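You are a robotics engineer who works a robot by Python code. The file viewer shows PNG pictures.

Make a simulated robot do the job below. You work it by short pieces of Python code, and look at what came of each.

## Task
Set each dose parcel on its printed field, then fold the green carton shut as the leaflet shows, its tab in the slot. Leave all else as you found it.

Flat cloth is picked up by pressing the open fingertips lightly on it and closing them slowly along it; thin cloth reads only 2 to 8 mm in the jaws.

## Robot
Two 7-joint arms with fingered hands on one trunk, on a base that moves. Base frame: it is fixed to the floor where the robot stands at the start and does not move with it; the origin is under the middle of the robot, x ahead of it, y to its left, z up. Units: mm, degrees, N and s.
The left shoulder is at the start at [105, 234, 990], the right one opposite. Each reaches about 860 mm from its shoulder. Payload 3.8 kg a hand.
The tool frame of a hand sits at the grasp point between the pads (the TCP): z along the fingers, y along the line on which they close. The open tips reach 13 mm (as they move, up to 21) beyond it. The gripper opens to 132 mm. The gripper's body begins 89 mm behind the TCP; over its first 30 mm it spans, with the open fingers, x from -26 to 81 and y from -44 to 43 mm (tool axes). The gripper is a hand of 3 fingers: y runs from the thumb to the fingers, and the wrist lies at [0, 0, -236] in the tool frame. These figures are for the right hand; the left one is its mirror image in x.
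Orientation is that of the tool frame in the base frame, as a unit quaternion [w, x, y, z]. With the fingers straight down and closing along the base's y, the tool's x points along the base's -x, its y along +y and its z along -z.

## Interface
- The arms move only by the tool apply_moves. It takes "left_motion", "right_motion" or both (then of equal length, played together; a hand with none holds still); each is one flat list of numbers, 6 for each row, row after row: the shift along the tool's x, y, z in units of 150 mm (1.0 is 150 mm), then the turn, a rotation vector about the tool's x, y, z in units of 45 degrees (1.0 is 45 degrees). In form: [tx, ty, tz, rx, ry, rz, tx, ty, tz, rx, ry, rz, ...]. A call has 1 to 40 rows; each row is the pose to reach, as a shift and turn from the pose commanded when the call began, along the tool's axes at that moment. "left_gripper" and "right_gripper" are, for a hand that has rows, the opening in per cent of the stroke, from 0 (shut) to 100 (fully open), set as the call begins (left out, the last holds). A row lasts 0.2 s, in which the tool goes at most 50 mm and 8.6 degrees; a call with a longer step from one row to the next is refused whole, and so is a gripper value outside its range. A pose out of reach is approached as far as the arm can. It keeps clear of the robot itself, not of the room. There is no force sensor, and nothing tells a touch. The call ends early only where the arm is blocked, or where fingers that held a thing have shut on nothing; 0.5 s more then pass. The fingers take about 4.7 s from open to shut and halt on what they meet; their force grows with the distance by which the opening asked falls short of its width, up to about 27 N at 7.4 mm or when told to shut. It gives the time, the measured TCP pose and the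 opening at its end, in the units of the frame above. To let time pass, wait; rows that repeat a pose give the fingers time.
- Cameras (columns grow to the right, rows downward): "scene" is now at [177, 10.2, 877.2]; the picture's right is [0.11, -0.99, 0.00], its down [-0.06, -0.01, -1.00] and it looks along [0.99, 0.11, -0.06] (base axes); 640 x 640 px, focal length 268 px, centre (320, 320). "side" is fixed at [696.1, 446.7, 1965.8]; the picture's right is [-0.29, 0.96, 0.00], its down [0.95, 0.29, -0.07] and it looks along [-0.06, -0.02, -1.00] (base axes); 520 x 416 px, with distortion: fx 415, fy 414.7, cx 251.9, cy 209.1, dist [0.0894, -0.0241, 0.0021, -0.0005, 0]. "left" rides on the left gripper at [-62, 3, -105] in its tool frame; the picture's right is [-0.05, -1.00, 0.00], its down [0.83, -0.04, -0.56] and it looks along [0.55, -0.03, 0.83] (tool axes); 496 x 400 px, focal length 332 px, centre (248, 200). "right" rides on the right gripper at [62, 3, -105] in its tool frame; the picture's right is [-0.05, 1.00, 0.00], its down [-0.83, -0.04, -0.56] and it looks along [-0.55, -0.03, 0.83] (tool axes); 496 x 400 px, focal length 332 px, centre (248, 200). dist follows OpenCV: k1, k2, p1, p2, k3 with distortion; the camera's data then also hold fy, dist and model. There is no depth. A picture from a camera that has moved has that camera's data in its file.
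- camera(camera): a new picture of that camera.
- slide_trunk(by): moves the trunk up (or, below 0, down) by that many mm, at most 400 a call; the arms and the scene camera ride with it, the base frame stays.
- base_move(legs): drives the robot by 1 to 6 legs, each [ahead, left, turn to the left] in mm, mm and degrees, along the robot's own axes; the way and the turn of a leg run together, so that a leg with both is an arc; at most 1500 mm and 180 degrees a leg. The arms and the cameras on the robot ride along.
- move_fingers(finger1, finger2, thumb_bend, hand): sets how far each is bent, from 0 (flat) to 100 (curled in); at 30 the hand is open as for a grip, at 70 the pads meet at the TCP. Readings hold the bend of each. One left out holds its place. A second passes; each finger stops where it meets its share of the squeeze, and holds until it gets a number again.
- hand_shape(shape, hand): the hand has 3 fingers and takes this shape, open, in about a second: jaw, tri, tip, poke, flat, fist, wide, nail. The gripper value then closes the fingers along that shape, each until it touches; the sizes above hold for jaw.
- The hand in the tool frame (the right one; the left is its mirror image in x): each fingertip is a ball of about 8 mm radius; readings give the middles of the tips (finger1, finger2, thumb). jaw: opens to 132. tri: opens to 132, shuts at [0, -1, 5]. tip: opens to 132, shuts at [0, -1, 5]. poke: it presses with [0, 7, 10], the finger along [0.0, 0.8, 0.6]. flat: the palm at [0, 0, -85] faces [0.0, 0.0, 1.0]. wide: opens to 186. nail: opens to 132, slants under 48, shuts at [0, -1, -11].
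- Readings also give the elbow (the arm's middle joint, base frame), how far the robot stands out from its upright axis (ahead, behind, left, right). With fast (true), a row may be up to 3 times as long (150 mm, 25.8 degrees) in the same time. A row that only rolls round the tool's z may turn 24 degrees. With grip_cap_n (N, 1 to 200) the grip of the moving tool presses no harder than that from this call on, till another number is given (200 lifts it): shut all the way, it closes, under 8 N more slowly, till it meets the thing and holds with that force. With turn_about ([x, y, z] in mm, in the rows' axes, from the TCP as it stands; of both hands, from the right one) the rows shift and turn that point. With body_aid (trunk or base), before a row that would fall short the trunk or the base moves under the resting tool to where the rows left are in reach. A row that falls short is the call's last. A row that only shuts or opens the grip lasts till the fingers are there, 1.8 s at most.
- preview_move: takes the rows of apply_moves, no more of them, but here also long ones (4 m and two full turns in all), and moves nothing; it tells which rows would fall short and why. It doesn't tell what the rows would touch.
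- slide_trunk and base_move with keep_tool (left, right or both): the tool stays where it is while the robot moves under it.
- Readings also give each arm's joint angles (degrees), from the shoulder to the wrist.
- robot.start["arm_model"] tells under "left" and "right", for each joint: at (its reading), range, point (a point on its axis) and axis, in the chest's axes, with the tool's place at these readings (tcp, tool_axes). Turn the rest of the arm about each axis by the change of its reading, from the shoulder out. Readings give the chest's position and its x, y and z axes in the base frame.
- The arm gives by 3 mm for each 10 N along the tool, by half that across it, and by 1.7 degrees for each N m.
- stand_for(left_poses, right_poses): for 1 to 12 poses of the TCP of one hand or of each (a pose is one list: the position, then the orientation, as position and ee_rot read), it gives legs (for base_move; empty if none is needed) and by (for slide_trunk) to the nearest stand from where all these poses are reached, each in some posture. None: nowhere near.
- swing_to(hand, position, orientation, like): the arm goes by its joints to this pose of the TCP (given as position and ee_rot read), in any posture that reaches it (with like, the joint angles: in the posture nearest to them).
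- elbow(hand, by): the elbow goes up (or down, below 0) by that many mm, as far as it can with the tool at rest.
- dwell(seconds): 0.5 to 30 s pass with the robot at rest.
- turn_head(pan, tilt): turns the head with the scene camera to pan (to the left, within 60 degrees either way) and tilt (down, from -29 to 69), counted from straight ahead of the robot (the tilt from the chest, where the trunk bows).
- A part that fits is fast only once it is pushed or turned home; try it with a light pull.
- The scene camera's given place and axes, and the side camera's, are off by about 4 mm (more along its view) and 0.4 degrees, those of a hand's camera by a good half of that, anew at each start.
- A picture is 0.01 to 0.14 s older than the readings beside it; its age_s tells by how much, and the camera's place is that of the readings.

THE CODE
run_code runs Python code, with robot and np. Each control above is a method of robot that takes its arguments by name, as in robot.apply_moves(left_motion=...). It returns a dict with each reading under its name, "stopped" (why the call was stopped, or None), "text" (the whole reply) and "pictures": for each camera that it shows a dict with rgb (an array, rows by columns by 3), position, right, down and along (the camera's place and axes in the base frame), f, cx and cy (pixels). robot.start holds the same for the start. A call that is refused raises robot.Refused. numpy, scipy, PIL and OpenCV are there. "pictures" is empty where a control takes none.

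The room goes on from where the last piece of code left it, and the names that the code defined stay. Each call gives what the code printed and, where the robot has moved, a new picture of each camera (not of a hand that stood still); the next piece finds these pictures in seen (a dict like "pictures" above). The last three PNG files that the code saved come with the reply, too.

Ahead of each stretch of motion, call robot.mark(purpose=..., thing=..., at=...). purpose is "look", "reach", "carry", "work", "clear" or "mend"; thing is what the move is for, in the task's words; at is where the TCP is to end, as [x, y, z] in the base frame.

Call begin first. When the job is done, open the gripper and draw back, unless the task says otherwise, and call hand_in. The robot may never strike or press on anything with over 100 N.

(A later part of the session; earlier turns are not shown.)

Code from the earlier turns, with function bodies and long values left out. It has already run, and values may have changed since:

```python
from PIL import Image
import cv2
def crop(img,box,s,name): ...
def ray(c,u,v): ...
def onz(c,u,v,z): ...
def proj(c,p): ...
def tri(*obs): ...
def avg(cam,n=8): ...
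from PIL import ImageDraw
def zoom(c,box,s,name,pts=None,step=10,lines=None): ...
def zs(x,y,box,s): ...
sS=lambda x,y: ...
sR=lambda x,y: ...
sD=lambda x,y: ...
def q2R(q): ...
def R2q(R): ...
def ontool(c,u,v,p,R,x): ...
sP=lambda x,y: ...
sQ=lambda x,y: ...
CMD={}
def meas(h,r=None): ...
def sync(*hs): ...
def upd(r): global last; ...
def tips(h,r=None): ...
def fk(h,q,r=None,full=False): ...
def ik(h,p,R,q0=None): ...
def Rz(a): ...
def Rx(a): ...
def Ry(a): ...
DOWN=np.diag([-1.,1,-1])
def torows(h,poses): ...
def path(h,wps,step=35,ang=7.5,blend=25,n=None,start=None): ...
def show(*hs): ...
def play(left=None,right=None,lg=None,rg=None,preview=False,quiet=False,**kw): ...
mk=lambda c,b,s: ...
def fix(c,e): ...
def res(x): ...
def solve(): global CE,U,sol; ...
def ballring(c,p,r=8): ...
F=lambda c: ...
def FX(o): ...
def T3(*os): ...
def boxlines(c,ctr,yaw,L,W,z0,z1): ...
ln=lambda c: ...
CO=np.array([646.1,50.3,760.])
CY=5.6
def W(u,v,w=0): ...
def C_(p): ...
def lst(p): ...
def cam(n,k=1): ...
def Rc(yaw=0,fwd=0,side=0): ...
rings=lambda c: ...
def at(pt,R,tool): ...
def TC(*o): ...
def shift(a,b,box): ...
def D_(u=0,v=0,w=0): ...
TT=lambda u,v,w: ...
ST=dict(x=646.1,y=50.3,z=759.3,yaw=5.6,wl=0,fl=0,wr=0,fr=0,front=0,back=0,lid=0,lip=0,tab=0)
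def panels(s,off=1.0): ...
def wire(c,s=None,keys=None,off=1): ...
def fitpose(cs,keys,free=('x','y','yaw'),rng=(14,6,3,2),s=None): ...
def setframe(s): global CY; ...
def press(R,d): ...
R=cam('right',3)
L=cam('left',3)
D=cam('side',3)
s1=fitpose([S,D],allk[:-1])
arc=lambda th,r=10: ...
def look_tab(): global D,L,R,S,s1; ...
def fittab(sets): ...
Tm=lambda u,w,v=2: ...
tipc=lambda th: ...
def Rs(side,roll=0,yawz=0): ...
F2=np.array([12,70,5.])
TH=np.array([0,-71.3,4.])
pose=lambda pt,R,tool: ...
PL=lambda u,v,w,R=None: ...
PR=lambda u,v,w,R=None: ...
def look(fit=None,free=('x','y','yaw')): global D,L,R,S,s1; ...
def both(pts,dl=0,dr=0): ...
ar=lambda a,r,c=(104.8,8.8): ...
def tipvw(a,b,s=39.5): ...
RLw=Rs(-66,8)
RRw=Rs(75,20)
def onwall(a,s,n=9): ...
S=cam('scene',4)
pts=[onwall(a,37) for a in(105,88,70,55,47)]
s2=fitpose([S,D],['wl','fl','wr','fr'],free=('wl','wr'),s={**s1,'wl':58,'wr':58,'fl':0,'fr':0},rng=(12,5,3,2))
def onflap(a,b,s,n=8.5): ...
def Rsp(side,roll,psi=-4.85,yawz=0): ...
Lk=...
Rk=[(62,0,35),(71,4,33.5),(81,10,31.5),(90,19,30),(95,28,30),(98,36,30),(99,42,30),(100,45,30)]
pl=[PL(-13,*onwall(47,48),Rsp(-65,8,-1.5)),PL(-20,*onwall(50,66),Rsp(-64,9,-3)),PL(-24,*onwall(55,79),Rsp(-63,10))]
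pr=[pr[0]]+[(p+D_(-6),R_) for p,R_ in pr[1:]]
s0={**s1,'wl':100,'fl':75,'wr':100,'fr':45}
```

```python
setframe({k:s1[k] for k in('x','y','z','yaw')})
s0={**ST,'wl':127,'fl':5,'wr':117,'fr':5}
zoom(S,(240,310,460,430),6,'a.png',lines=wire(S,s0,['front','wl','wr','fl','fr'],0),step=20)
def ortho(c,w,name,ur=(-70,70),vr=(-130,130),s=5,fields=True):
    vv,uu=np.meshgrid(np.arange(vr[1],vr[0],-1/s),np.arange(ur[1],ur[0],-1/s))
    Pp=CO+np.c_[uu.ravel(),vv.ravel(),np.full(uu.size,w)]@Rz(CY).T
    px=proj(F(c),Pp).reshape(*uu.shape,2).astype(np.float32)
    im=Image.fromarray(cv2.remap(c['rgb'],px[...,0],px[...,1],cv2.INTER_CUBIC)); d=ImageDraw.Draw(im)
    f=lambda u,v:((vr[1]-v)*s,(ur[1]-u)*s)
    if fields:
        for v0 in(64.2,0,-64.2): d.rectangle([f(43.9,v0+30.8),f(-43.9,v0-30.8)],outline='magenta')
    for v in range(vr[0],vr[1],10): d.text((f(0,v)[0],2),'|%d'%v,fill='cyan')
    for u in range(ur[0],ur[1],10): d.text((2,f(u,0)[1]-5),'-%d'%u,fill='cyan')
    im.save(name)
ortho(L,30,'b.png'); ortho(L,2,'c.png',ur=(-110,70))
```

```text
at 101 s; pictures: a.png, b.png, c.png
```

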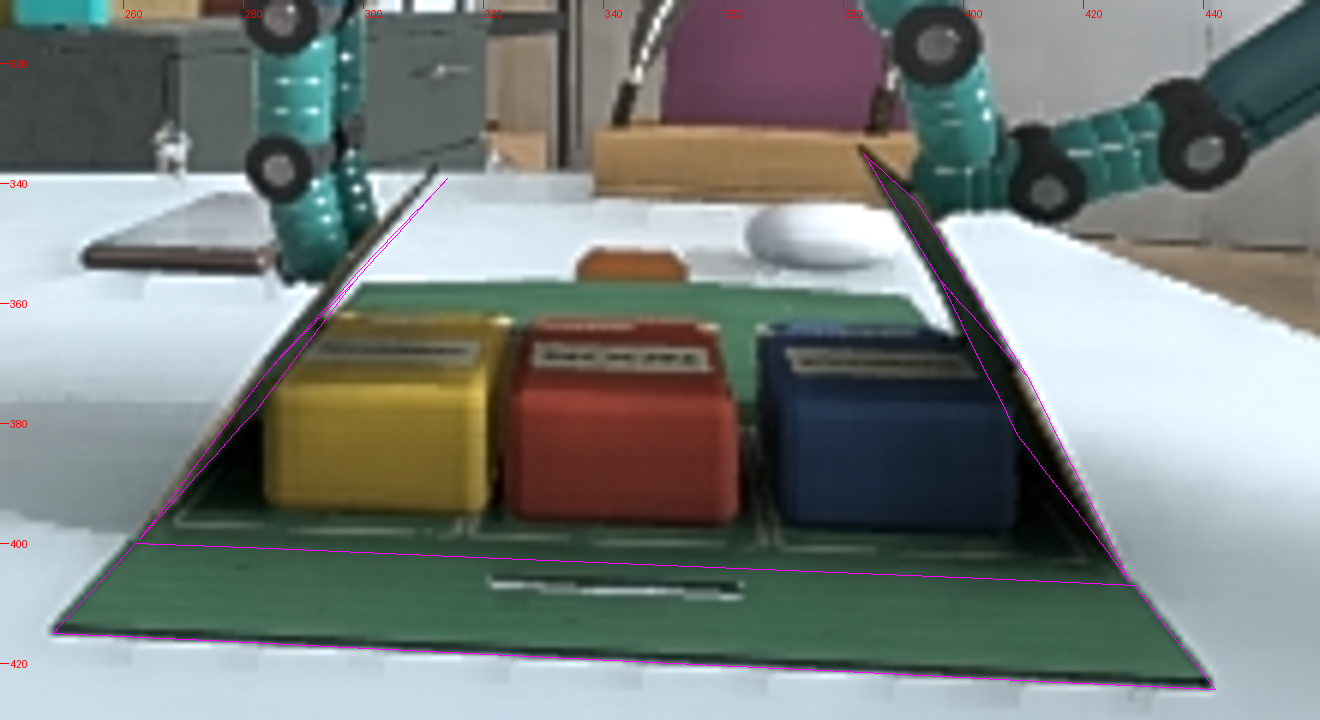

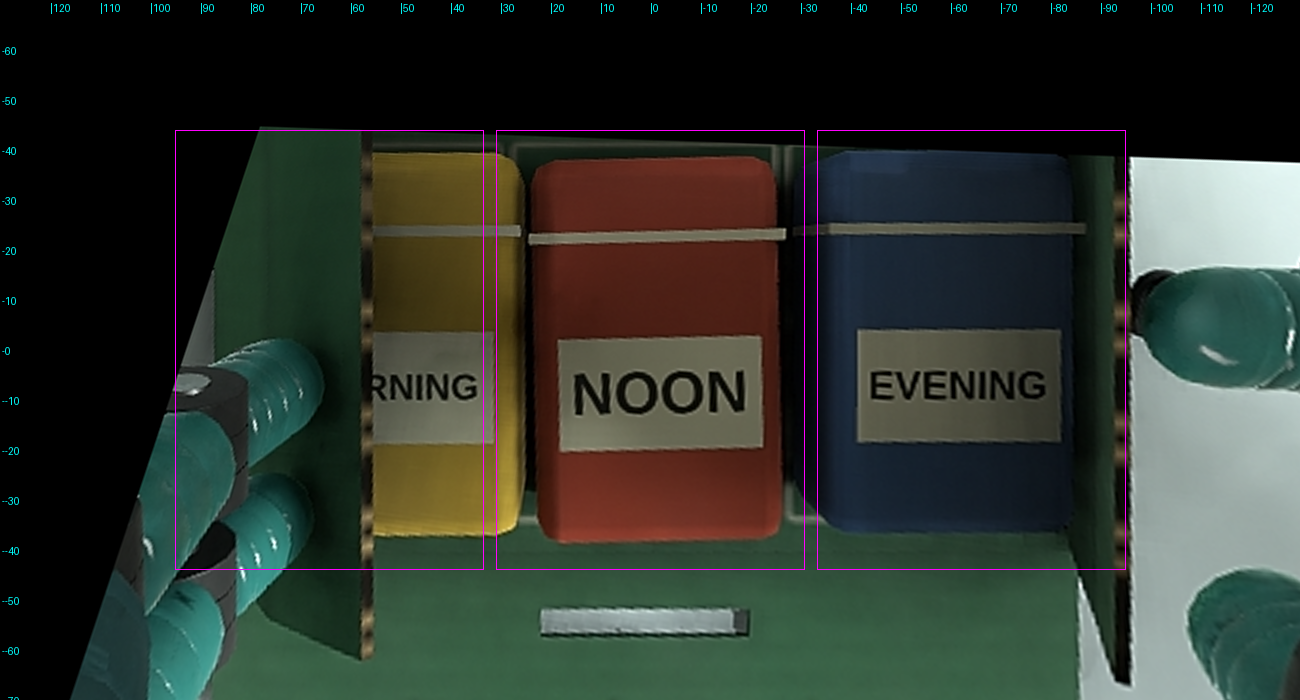

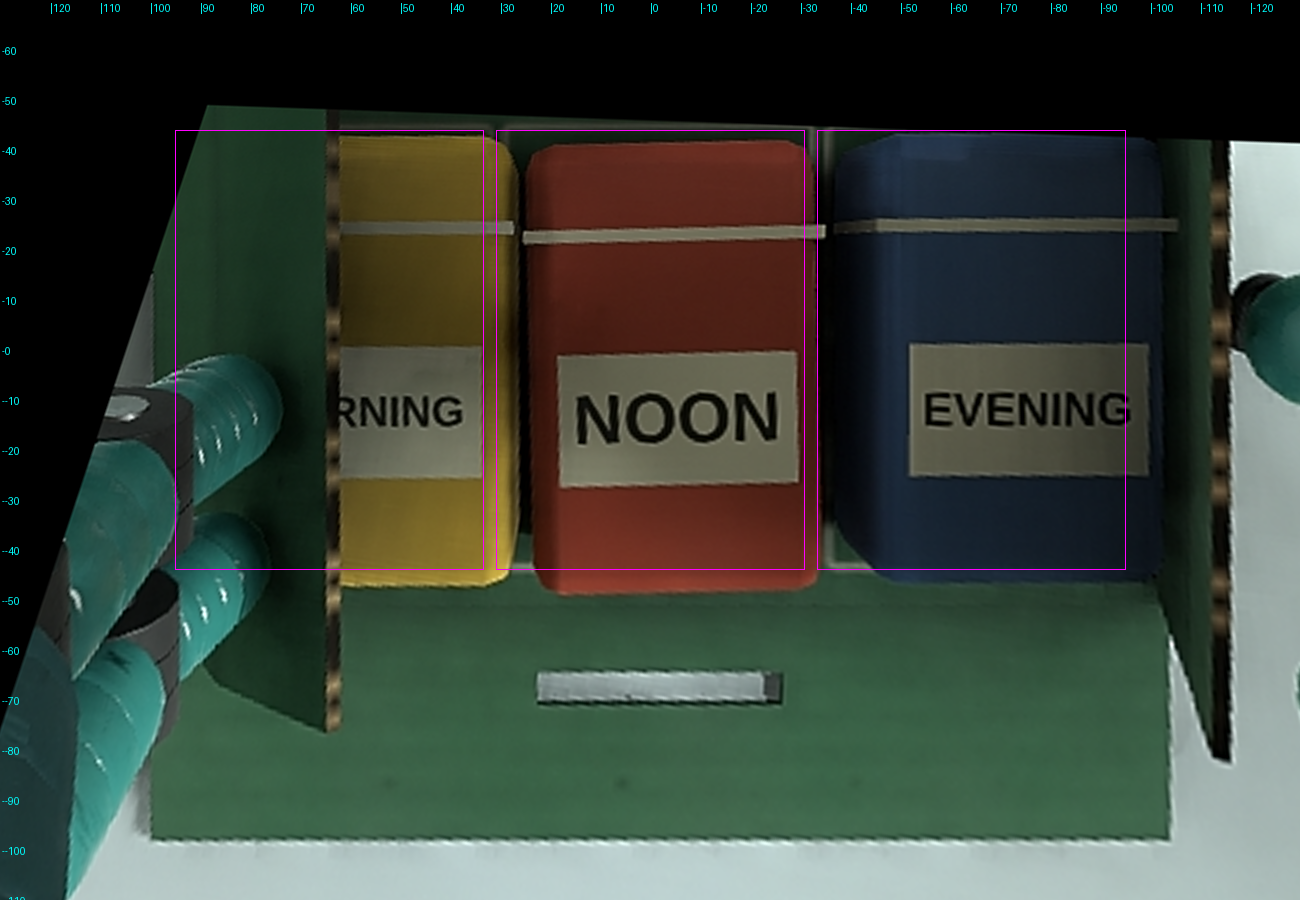

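```python
FM=np.array([0,74.2,5.2]); TH0=np.array([0,-75.5,4.])
RV=Rsp(0,0,0)
PM=lambda u,v,w,R_=None:(at(W(u,v,w),RV if R_ is None else R_,FM),RV if R_ is None else R_)
print(C_(CMD['left'][0]+CMD['left'][1]@FM))
pl=[PM(-13,84,62,Rsp(-12,10,-4.5)),PM(-13,104,66,Rsp(-12,9,-4)),PM(-13,126,66,Rsp(-11,7,-3)),PM(-13,146,68,Rsp(-10,5,-2)),PM(-13,151,84,Rsp(-8,3,-1)),PM(-13,143,97,Rsp(-6,1,0)),PM(-13,133,97,Rsp(-5,0,0))]
RRw=Rs(86,20)
pr=[PR(14,-onwall(a,s_,10)[0],onwall(a,s_,10)[1]) for a,s_ in[(111,74),(97,74),(82,74),(68,74),(58,72),(55,66)]]
pr=[(p+D_(-6 if i<4 else 4),R_) for i,(p,R_) in enumerate(pr)]
robot.mark(purpose='mend',thing="green carton's side flaps",at=lst(pl[-1][0]))
play(left=pl,right=pr,lg=100)
look(['front','back','lid'])
s2=fitpose([S,D],['wl','fl','wr','fr'],free=('wl','wr'),s={**s1,'wl':68,'wr':65,'fl':0,'fr':0},rng=(12,5,3,2))
zoom(S,(210,290,490,430),5,'a.png',lines=wire(S,s2,['front','wl','wr','fl','fr'],0)+rings(S),step=20)
zoom(L,(0,0,250,340),3,'b.png',lines=wire(L,s2,['wl','wr','fl','fr','front'],0)+rings(L),step=20)
```

```text
[-12.   69.9  57.9]
left pos [616.4 145.  867.7] err [-0.4  0.  -0.2] rot err [ 0.1 -0.1  0.1] gap 132.2 bend [30.0, 30.0, 28.0] 
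   tips [[-12.0, 73.2, 4.9], [11.4, 72.8, 5.8], [0.2, -75.2, 3.9]] q [122.4, 54.1, -64.3, 92.8, -80.7, 98.0, -21.9]
right pos [608.3 -60.8 877. ] err [-1.1  0.1  1.3] rot err [0.1 0.1 0.2] gap 123.8 bend [32.0, 32.0, 33.0] 
   tips [[12.3, 69.5, 5.8], [-11.5, 70.4, 4.0], [-0.3, -70.8, 3.8]] q [61.8, 60.8, -15.2, 91.7, 141.6, -64.5, -92.8]
L [[-1.5, 132.0, 97.2], [-24.9, 131.5, 96.4], [-13.4, -15.7, 111.0]] R [[-42.5, -136.0, 178.4], [-20.5, -137.6, 187.4], [16.9, -147.3, 51.1]] elbows [497.7, 431.1, 1036.8] [306.1, -384.1, 836.9]
{'x': 625.74, 'y': 84.47, 'yaw': -3.77} n [65, 82] rms 0.67
{'wl': 65.76, 'wr': 65.66} n [67, 55] rms 0.6
at 103 s; pictures: scene, right, left, side, a.png, b.png
```

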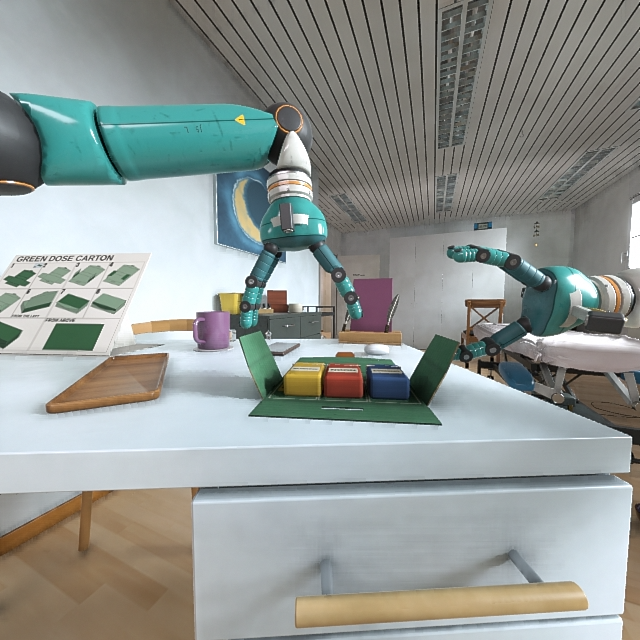

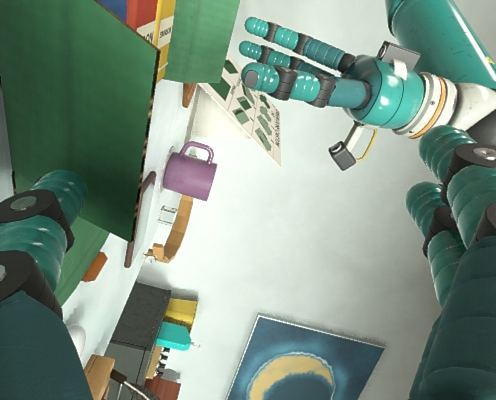

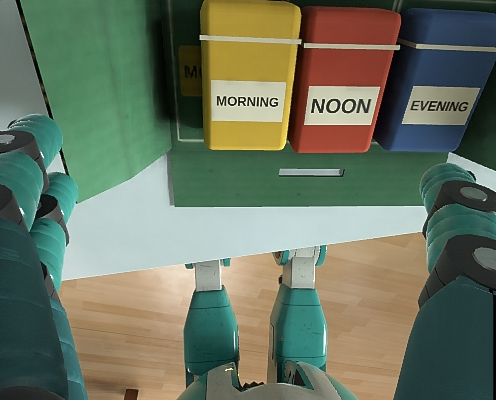

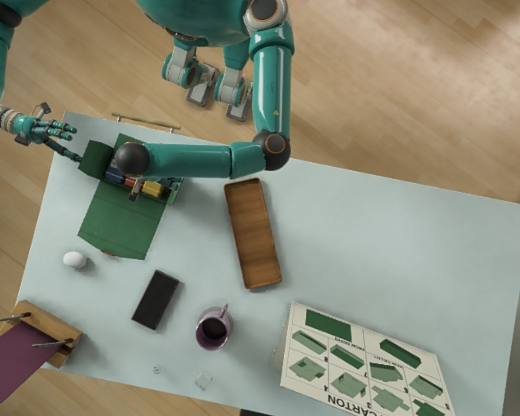

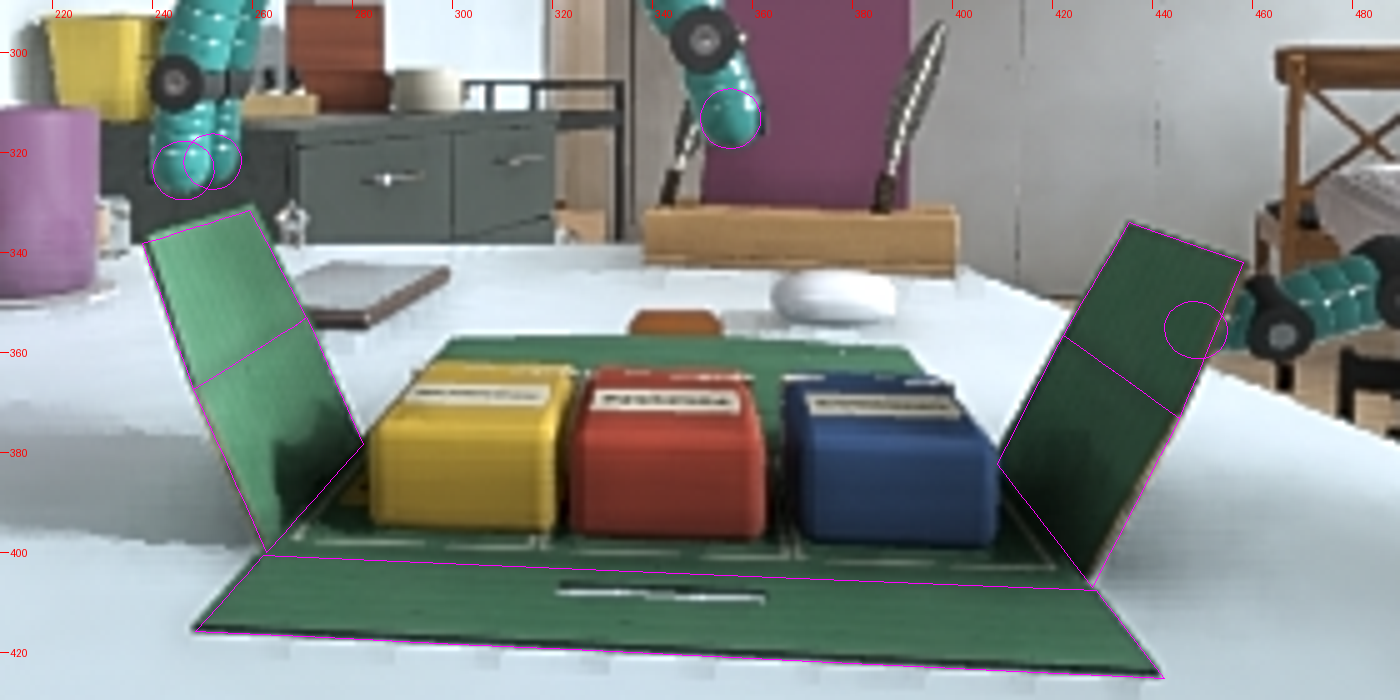

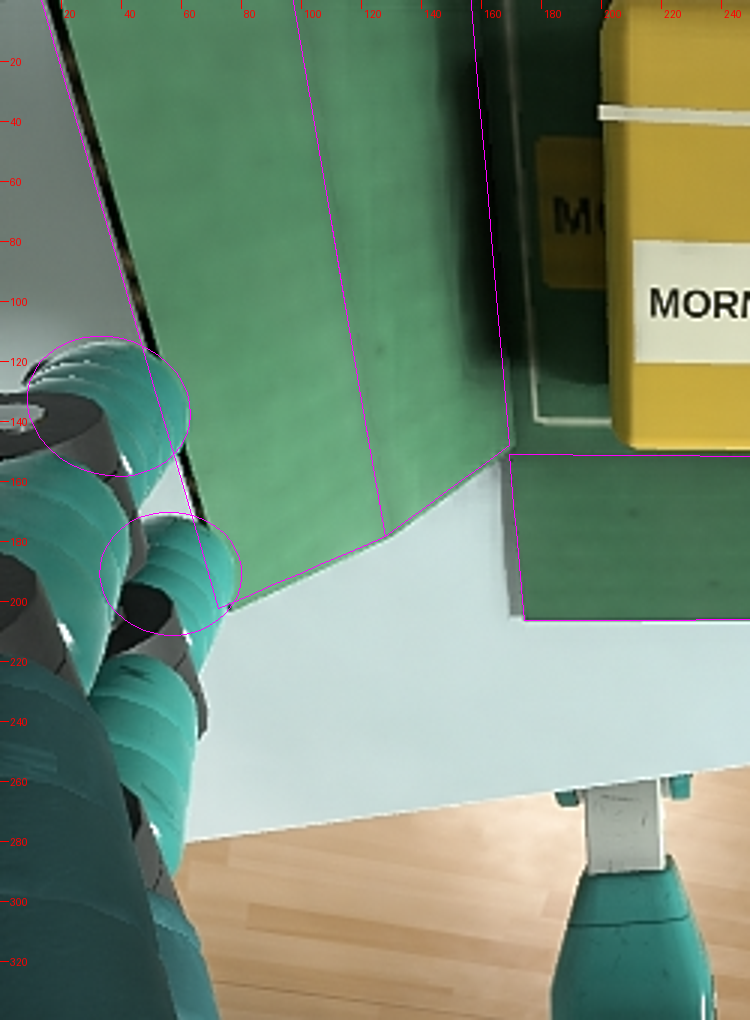

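```python
setframe(s2)
R5=Rsp(-5,0,0)
edge=lambda a,r:(101.3+r*np.cos(np.radians(a))+0.2,1+r*np.sin(np.radians(a))+7.7)
pl=[PM(-10,135,90,R5)]+[PM(-10,*edge(a,r),R5) for a,r in[(67,83),(72,82.2),(82,81.6),(93,81.3),(103,81),(109,81)]]
pr=[PR(18,-onwall(a,65,10)[0],onwall(a,65,10)[1]-1) for a in(60,65,71,81,92,101,106.5)]
robot.mark(purpose='work',thing="green carton's side flaps",at=lst(pl[-1][0]))
play(left=pl,right=pr)
look(['front','back','lid'])
s2={**s1,'wl':106,'fl':6,'wr':106,'fr':3}
zoom(S,(250,290,450,430),6.5,'a.png',lines=wire(S,s2,['front','wl','wr','fl','fr'],0),step=20)
zoom(L,(0,0,496,300),2.6,'b.png',lines=wire(L,s2,['wl','wr','fl','fr','front'],0)+rings(L),step=20)
```

```text
left pos [614.6  86.6 856.8] err [-1.3 -0.2  0.6] rot err [ 0.1 -0.1 -0. ] gap 132.2 bend [30.0, 30.0, 28.0] 
   tips [[-12.0, 73.2, 4.9], [11.4, 72.8, 5.8], [0.2, -75.2, 3.9]] q [124.0, 45.0, -65.8, 87.1, -83.0, 96.9, -18.9]
right pos [612.5  -6.1 892.7] err [-0.8  0.2  1.1] rot err [ 0.  -0.   0.1] gap 123.8 bend [32.0, 32.0, 33.0] 
   tips [[12.3, 69.5, 5.8], [-11.5, 70.4, 4.0], [0.3, -72.1, 4.1]] q [67.1, 58.5, -20.1, 96.3, 137.8, -56.8, -87.4]
L [[0.8, 73.9, 86.3], [-22.6, 73.4, 85.5], [-11.5, -73.9, 100.1]] R [[-42.4, -80.7, 194.0], [-20.4, -82.4, 203.1], [17.2, -92.1, 65.5]] elbows [511.9, 379.2, 1030.3] [331.5, -371.3, 838.0]
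{'x': 625.27, 'y': 76.1, 'yaw': -4.0} n [46, 6] rms 1.08
at 104 s; pictures: scene, right, left, side, a.png, b.png
```

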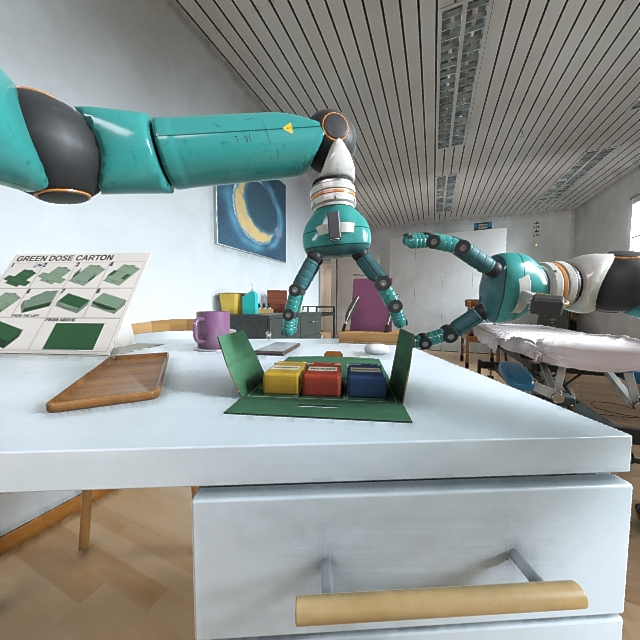

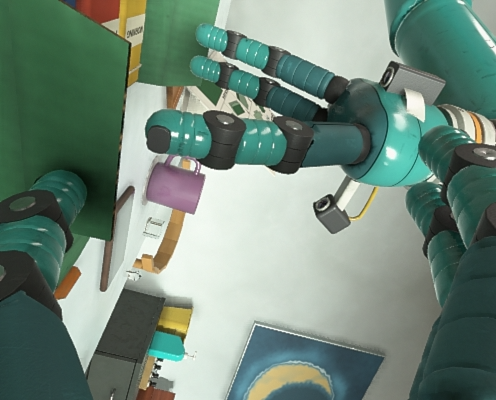

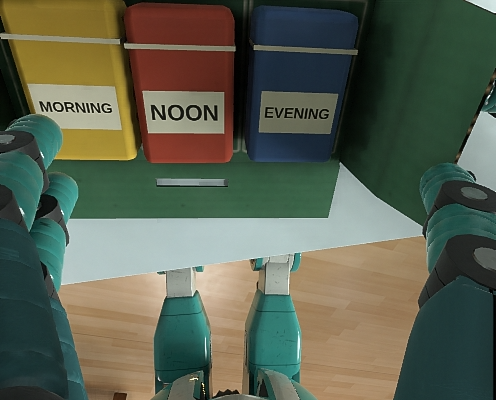

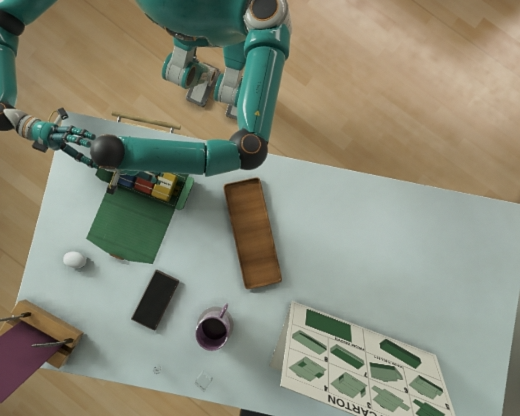

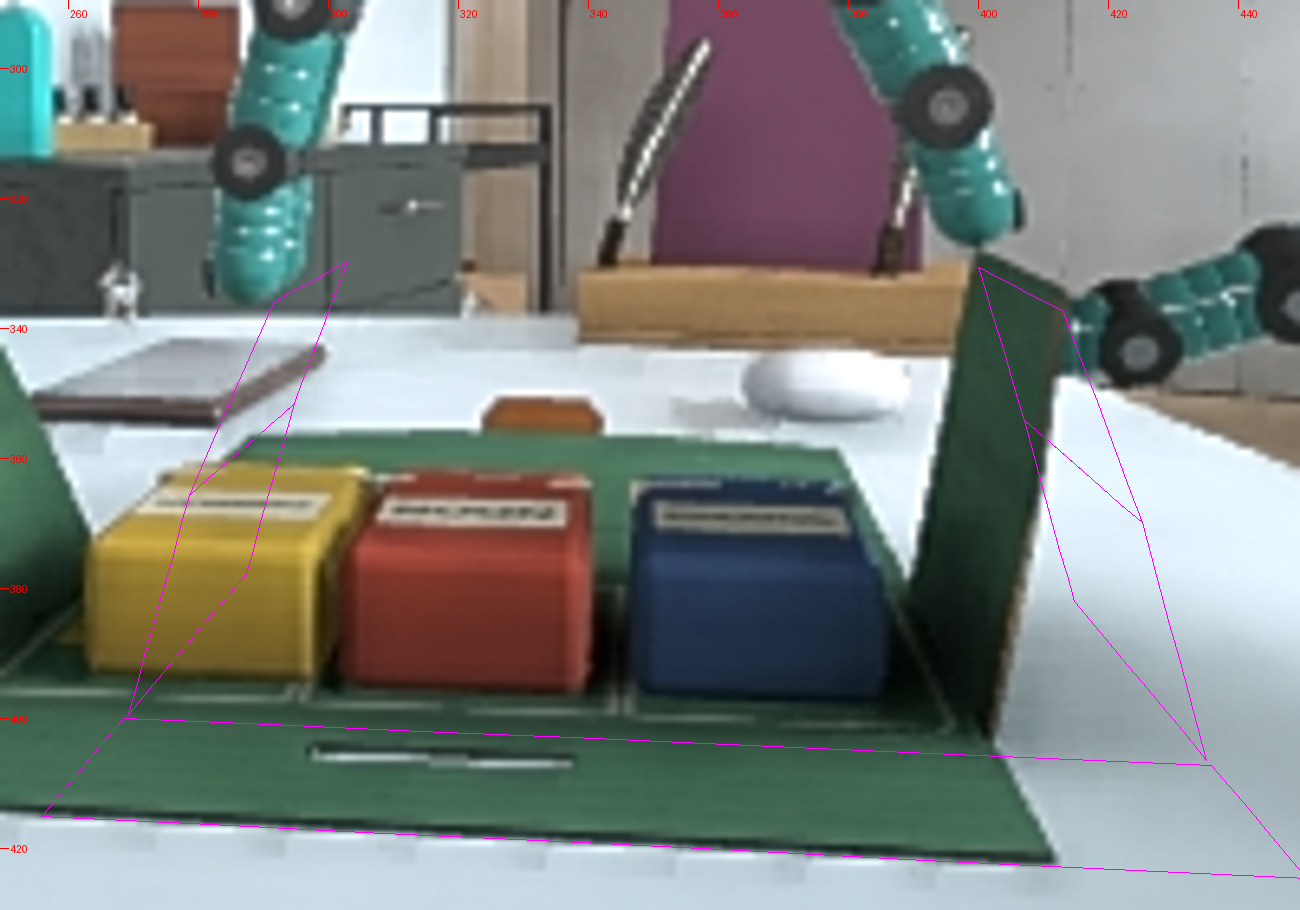

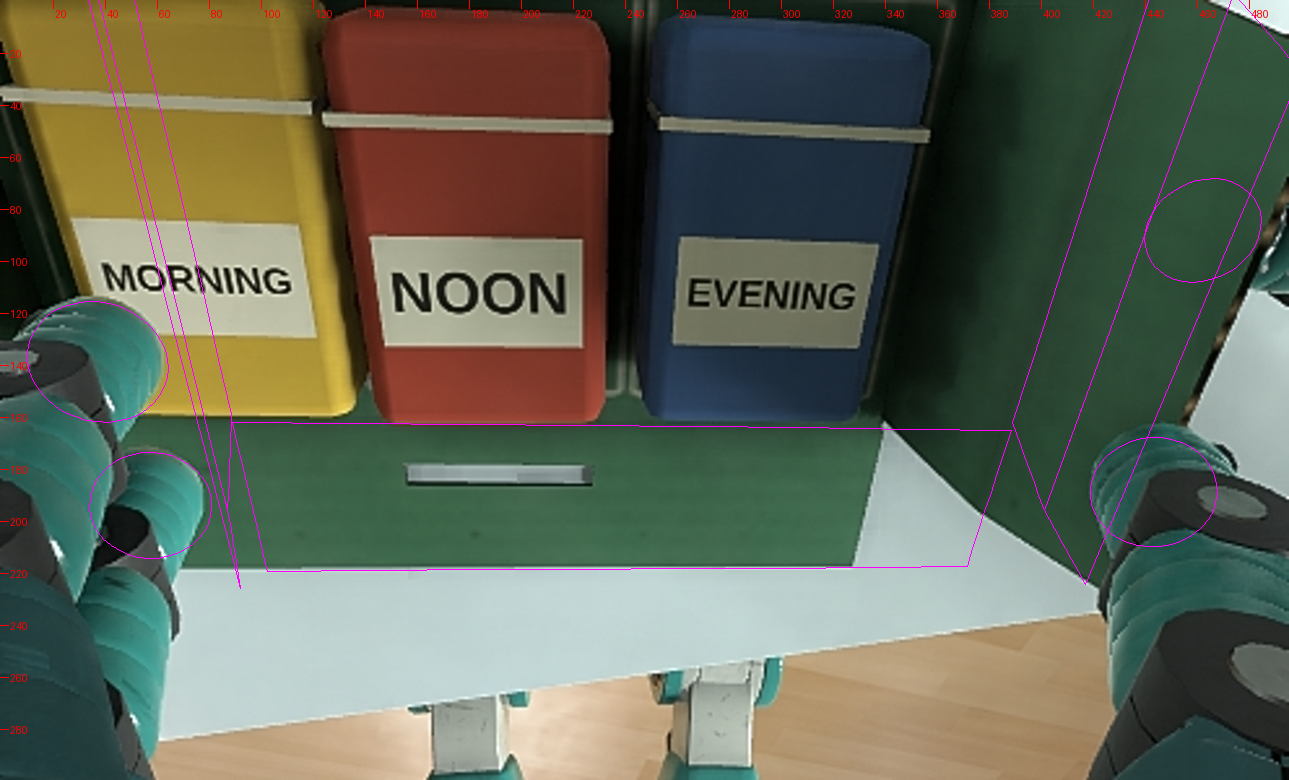

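```python
s0={**ST,'x':628,'y':115,'yaw':-3.7}
s1=fitpose([S,D,L],['front','back','lid'],s=s0,rng=(10,5,2))
s2=fitpose([S,L,R],['wl','fl','wr','fr'],free=('wl','wr'),s={**s1,'wl':67,'wr':84,'fl':0,'fr':0},rng=(10,5,3,2))
setframe(s2)
for c in(S,L,R): fitpose([c],['wr','fr'],free=('wr',),s=s2,rng=(5,3,2))
print(C_(tips('left')),C_(tips('right')),C_(CMD['left'][0]+CMD['left'][1]@TH0))
zoom(S,(370,300,440,410),9,'a.png',lines=wire(S,s2,['front','wr','fr'],0)+rings(S))
zoom(L,(320,0,496,240),4,'b.png',lines=wire(L,s2,['wr','fr','front'],0)+rings(L),step=20)
zoom(R,(40,0,260,260),4,'c.png',lines=wire(R,s2,['wr','fr','fl'],0)+rings(R),step=20)
```

```text
{'x': 628.56, 'y': 112.15, 'yaw': -3.99} n [63, 60, 48] rms 0.72
{'wl': 65.56, 'wr': 82.47} n [68, 19, 27] rms 1.06
{'wr': 82.38} n [41] rms 0.91
{'wr': 81.57} n [19] rms 0.3
{'wr': 82.81} n [13] rms 0.24
[[  -0.4   46.1   86.3]
 [ -23.8   45.5   85.5]
 [ -12.1 -101.7  100.1]] [[ -43.  -108.6  194. ]
 [ -21.  -110.3  203.1]
 [  16.7 -119.9   65.5]] [ -10.6 -101.7   99.5]
at 104 s; pictures: a.png, b.png, c.png
```

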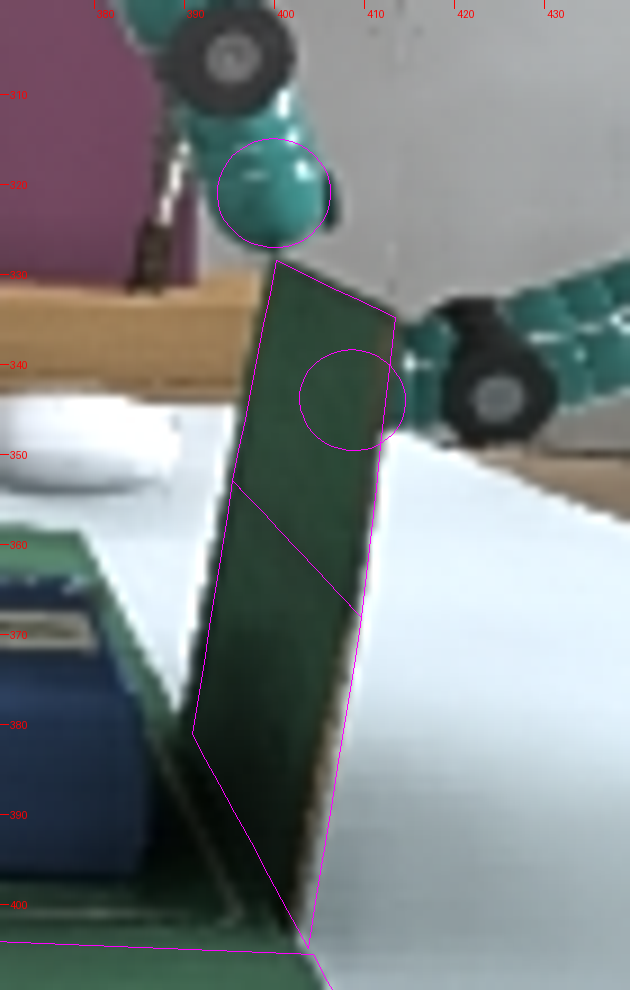

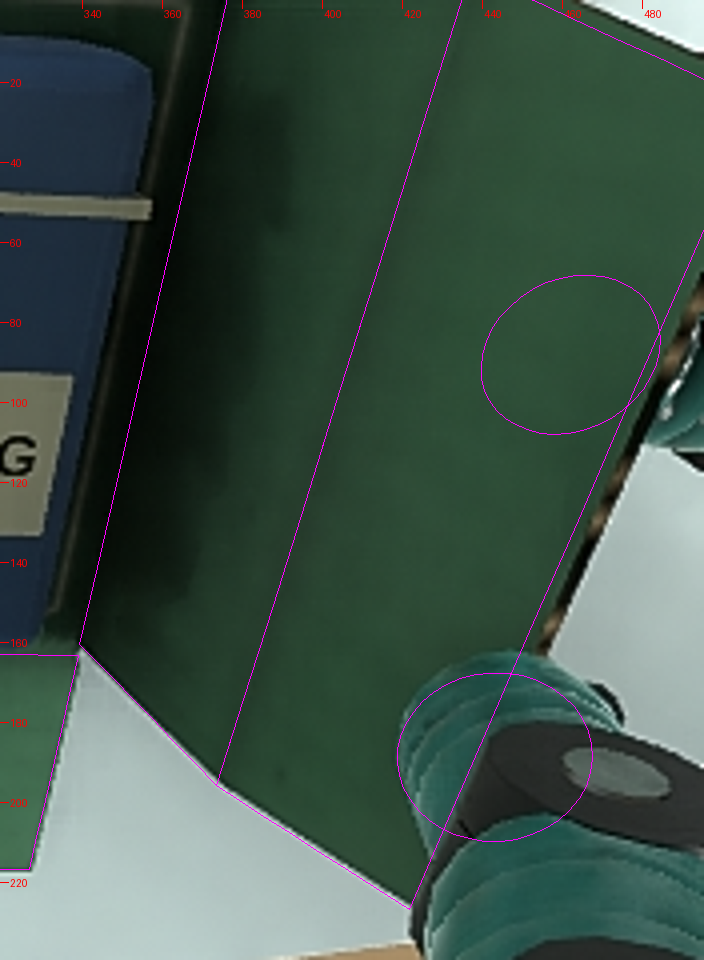

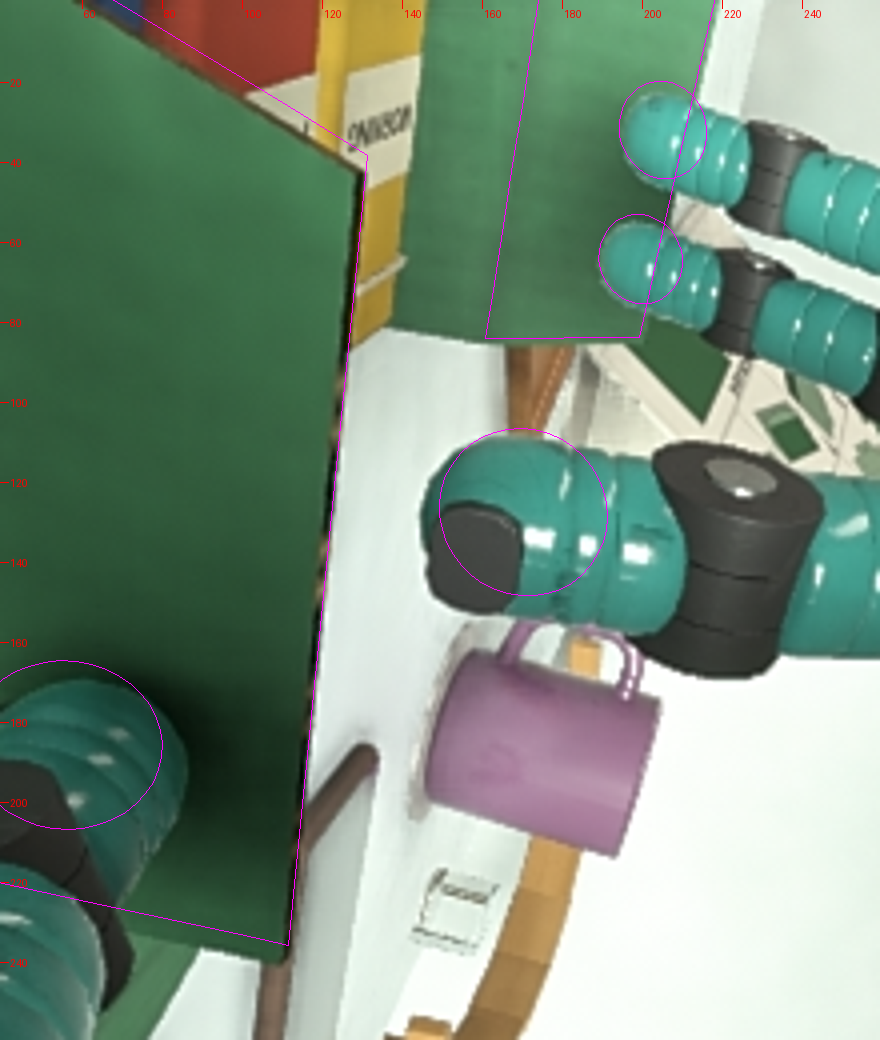

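```python
PT=lambda u,v,w,R_:(at(W(u,v,w),R_,TH0),R_)
pl=[PT(-9,v,w,R5) for v,w in[(-109,99),(-113.2,97),(-113.2,92.5),(-112.3,89),(-107,88.2),(-99,87),(-92,84),(-88,79),(-87,73)]]
q=CMD['right']; pr=[q]*4+[(q[0]+D_(1,-7,0),q[1]),(q[0]+D_(2,-16,0),q[1]),(q[0]+D_(3,-22,0),q[1])]
robot.mark(purpose='work',thing="green carton's right side flap",at=lst(pl[-1][0]))
play(left=pl,right=pr)
look(['front','back','lid'])
zoom(S,(210,290,450,430),5.5,'a.png',step=20)
```

```text
left pos [617.9 102.  829.7] err [-0.6  0.6 -0. ] rot err [ 0.2 -0.2 -0.1] gap 132.2 bend [30.0, 30.0, 28.0] 
   tips [[-12.0, 73.2, 4.9], [11.4, 72.8, 5.8], [0.0, -74.7, 5.5]] q [120.9, 47.1, -66.3, 89.6, -84.7, 94.8, -19.7]
right pos [615.3 -29.  893. ] err [ 0.5 -0.5  1.4] rot err [-0.   0.1  0.2] gap 123.8 bend [32.0, 32.0, 33.0] 
   tips [[12.3, 69.5, 5.8], [-11.5, 70.4, 4.0], [0.3, -72.1, 4.1]] q [66.3, 60.3, -19.0, 94.2, 140.5, -59.6, -89.6]
L [[2.0, 61.7, 59.4], [-21.4, 61.2, 58.5], [-9.8, -85.8, 71.2]] R [[-38.5, -131.2, 194.3], [-16.5, -132.8, 203.4], [20.9, -142.6, 65.7]] elbows [510.6, 394.3, 1016.1] [326.4, -373.1, 839.6]
{'x': 628.27, 'y': 113.02, 'yaw': -4.23} n [65, 69] rms 0.69
at 107 s; pictures: scene, right, left, side, a.png
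```

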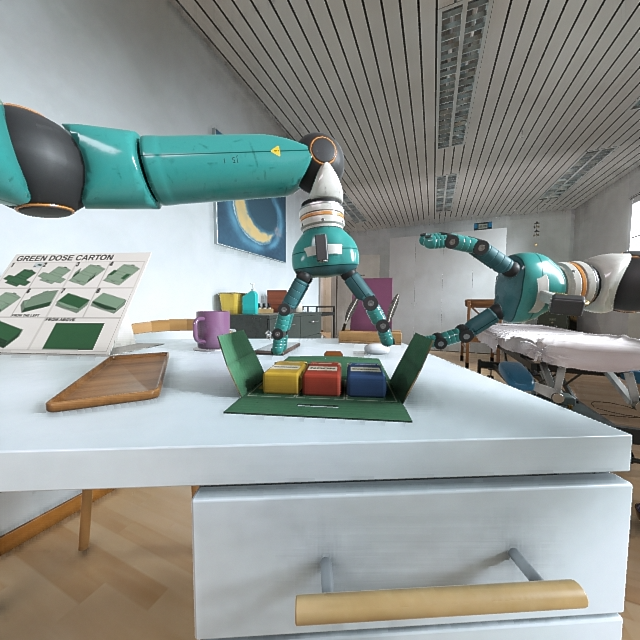

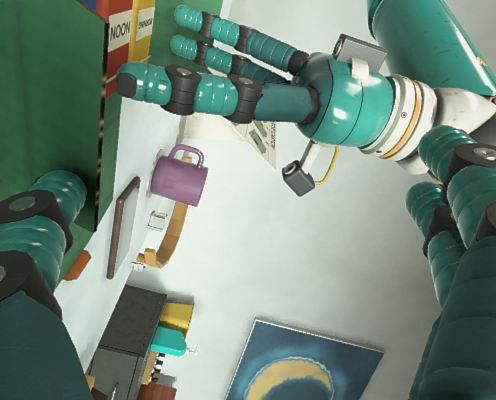

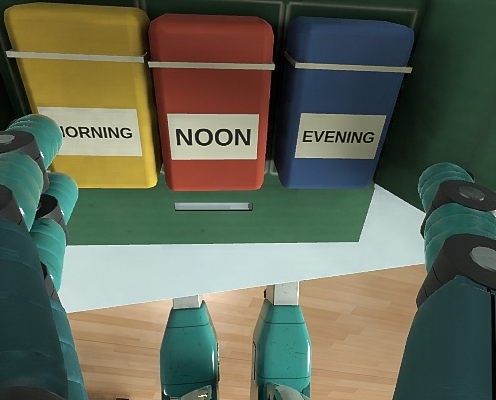

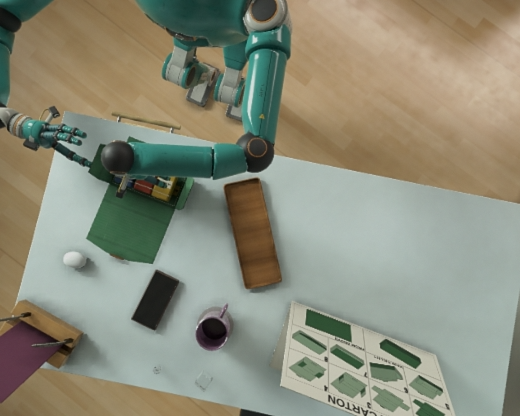

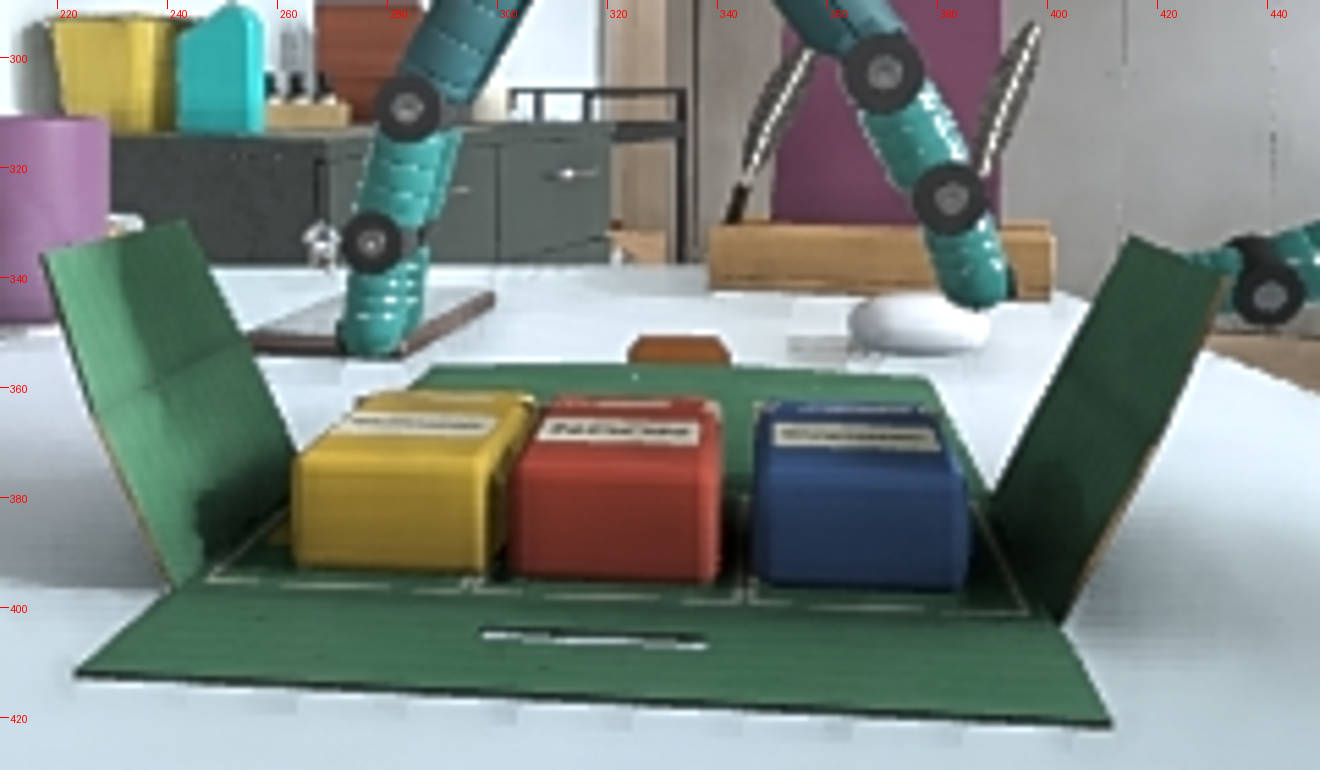

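```python
s2=fitpose([S,L,R],['wl','fl','wr','fr'],free=('wl','wr'),s={**s1,'wl':66,'wr':68,'fl':0,'fr':0},rng=(10,5,3,2)); setframe(s2)
FN0=np.array([12,74.2,5.2]); FF0=np.array([-12,74.2,5.2])
def two(a_tool,b_tool,a,b,tilt):
    """pose with tool point a_tool at a, b_tool toward b (carton coordinates), fingers leaning forward by tilt"""
    def fr(e,z):
        e=e/np.linalg.norm(e); z=z-e*(z@e); z/=np.linalg.norm(z); return np.c_[e,z,np.cross(e,z)]
    z=tilt if np.ndim(tilt) else np.array([np.sin(np.radians(tilt)),0,-np.cos(np.radians(tilt))])
    R_=Rz(CY)@fr(np.array(b,float)-np.array(a,float),np.array(z,float))@fr(b_tool-a_tool,np.array([0,0,1.])).T
    return at(W(*a),R_,a_tool),R_
A1=lambda v,w,tw:two(FN0,TH0,(-23,v,w),(-39,v-149,tw),52)
pl=path('left',[A1(38.5,47,45)],step=20,ang=7.5)+[A1(38.5,40,39),A1(38.5,36.5,37),A1(43,36.5,37),A1(48,36.5,37)]
RRw=Rs(80,0)
pr=path('right',[PR(-12,-onwall(58,77,10)[0],onwall(58,77,10)[1]-1)],n=6)
play(left=pl,right=pr,preview=True)
robot.mark(purpose='mend',thing='MORNING dose parcel',at=lst(pl[-1][0]))
play(left=pl,right=pr)
look(['front','back','lid'])
setframe({k:s1[k] for k in('x','y','z','yaw')})
zoom(S,(210,290,450,430),5.5,'a.png',step=20,lines=wire(S,ST,['front']))
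ortho(L,31,'b.png')
```

```text
{'wl': 65.55, 'wr': 66.44} n [65, 6, 7] rms 0.94
every row is in reach
left fingertips at the last pose, as now bent (base frame): [[622.0, 158.0, 815.0], [609.0, 163.0, 795.0], [582.0, 15.0, 796.0]]
right fingertips at the last pose, as now bent (base frame): [[596.0, -10.0, 959.0], [620.0, -12.0, 959.0], [606.0, -37.0, 820.0]]
left pos [595.1  88.7 804.7] err [-0.4 -0.1  1.1] rot err [ 0.4 -0.1 -0. ] gap 131.5 bend [30.0, 31.0, 28.0] 
   tips [[-12.0, 73.2, 4.9], [12.3, 72.6, 4.2], [0.0, -74.7, 5.5]] q [119.9, 47.4, -85.3, 131.8, -144.2, 96.1, 11.9]
right pos [606.4 -28.8 891.8] err [ 0.6 -0.9  1.6] rot err [0.1 0.  0.1] gap 123.8 bend [32.0, 32.0, 33.0] 
   tips [[12.3, 69.5, 5.8], [-11.5, 70.4, 4.0], [0.3, -72.1, 4.1]] q [70.0, 66.6, -25.0, 96.7, 141.4, -58.2, -68.0]
L [[-9.3, 43.4, 57.0], [-24.6, 46.4, 38.3], [-38.1, -100.8, 36.7]] R [[-23.6, -125.4, 200.0], [0.2, -127.0, 201.2], [-11.7, -151.4, 60.8]] elbows [507.0, 397.2, 1001.1] [327.0, -391.2, 874.7]
{'x': 627.89, 'y': 113.05, 'yaw': -4.24} n [62, 91] rms 0.57
at 110 s; pictures: scene, right, left, side, a.png, b.png
```

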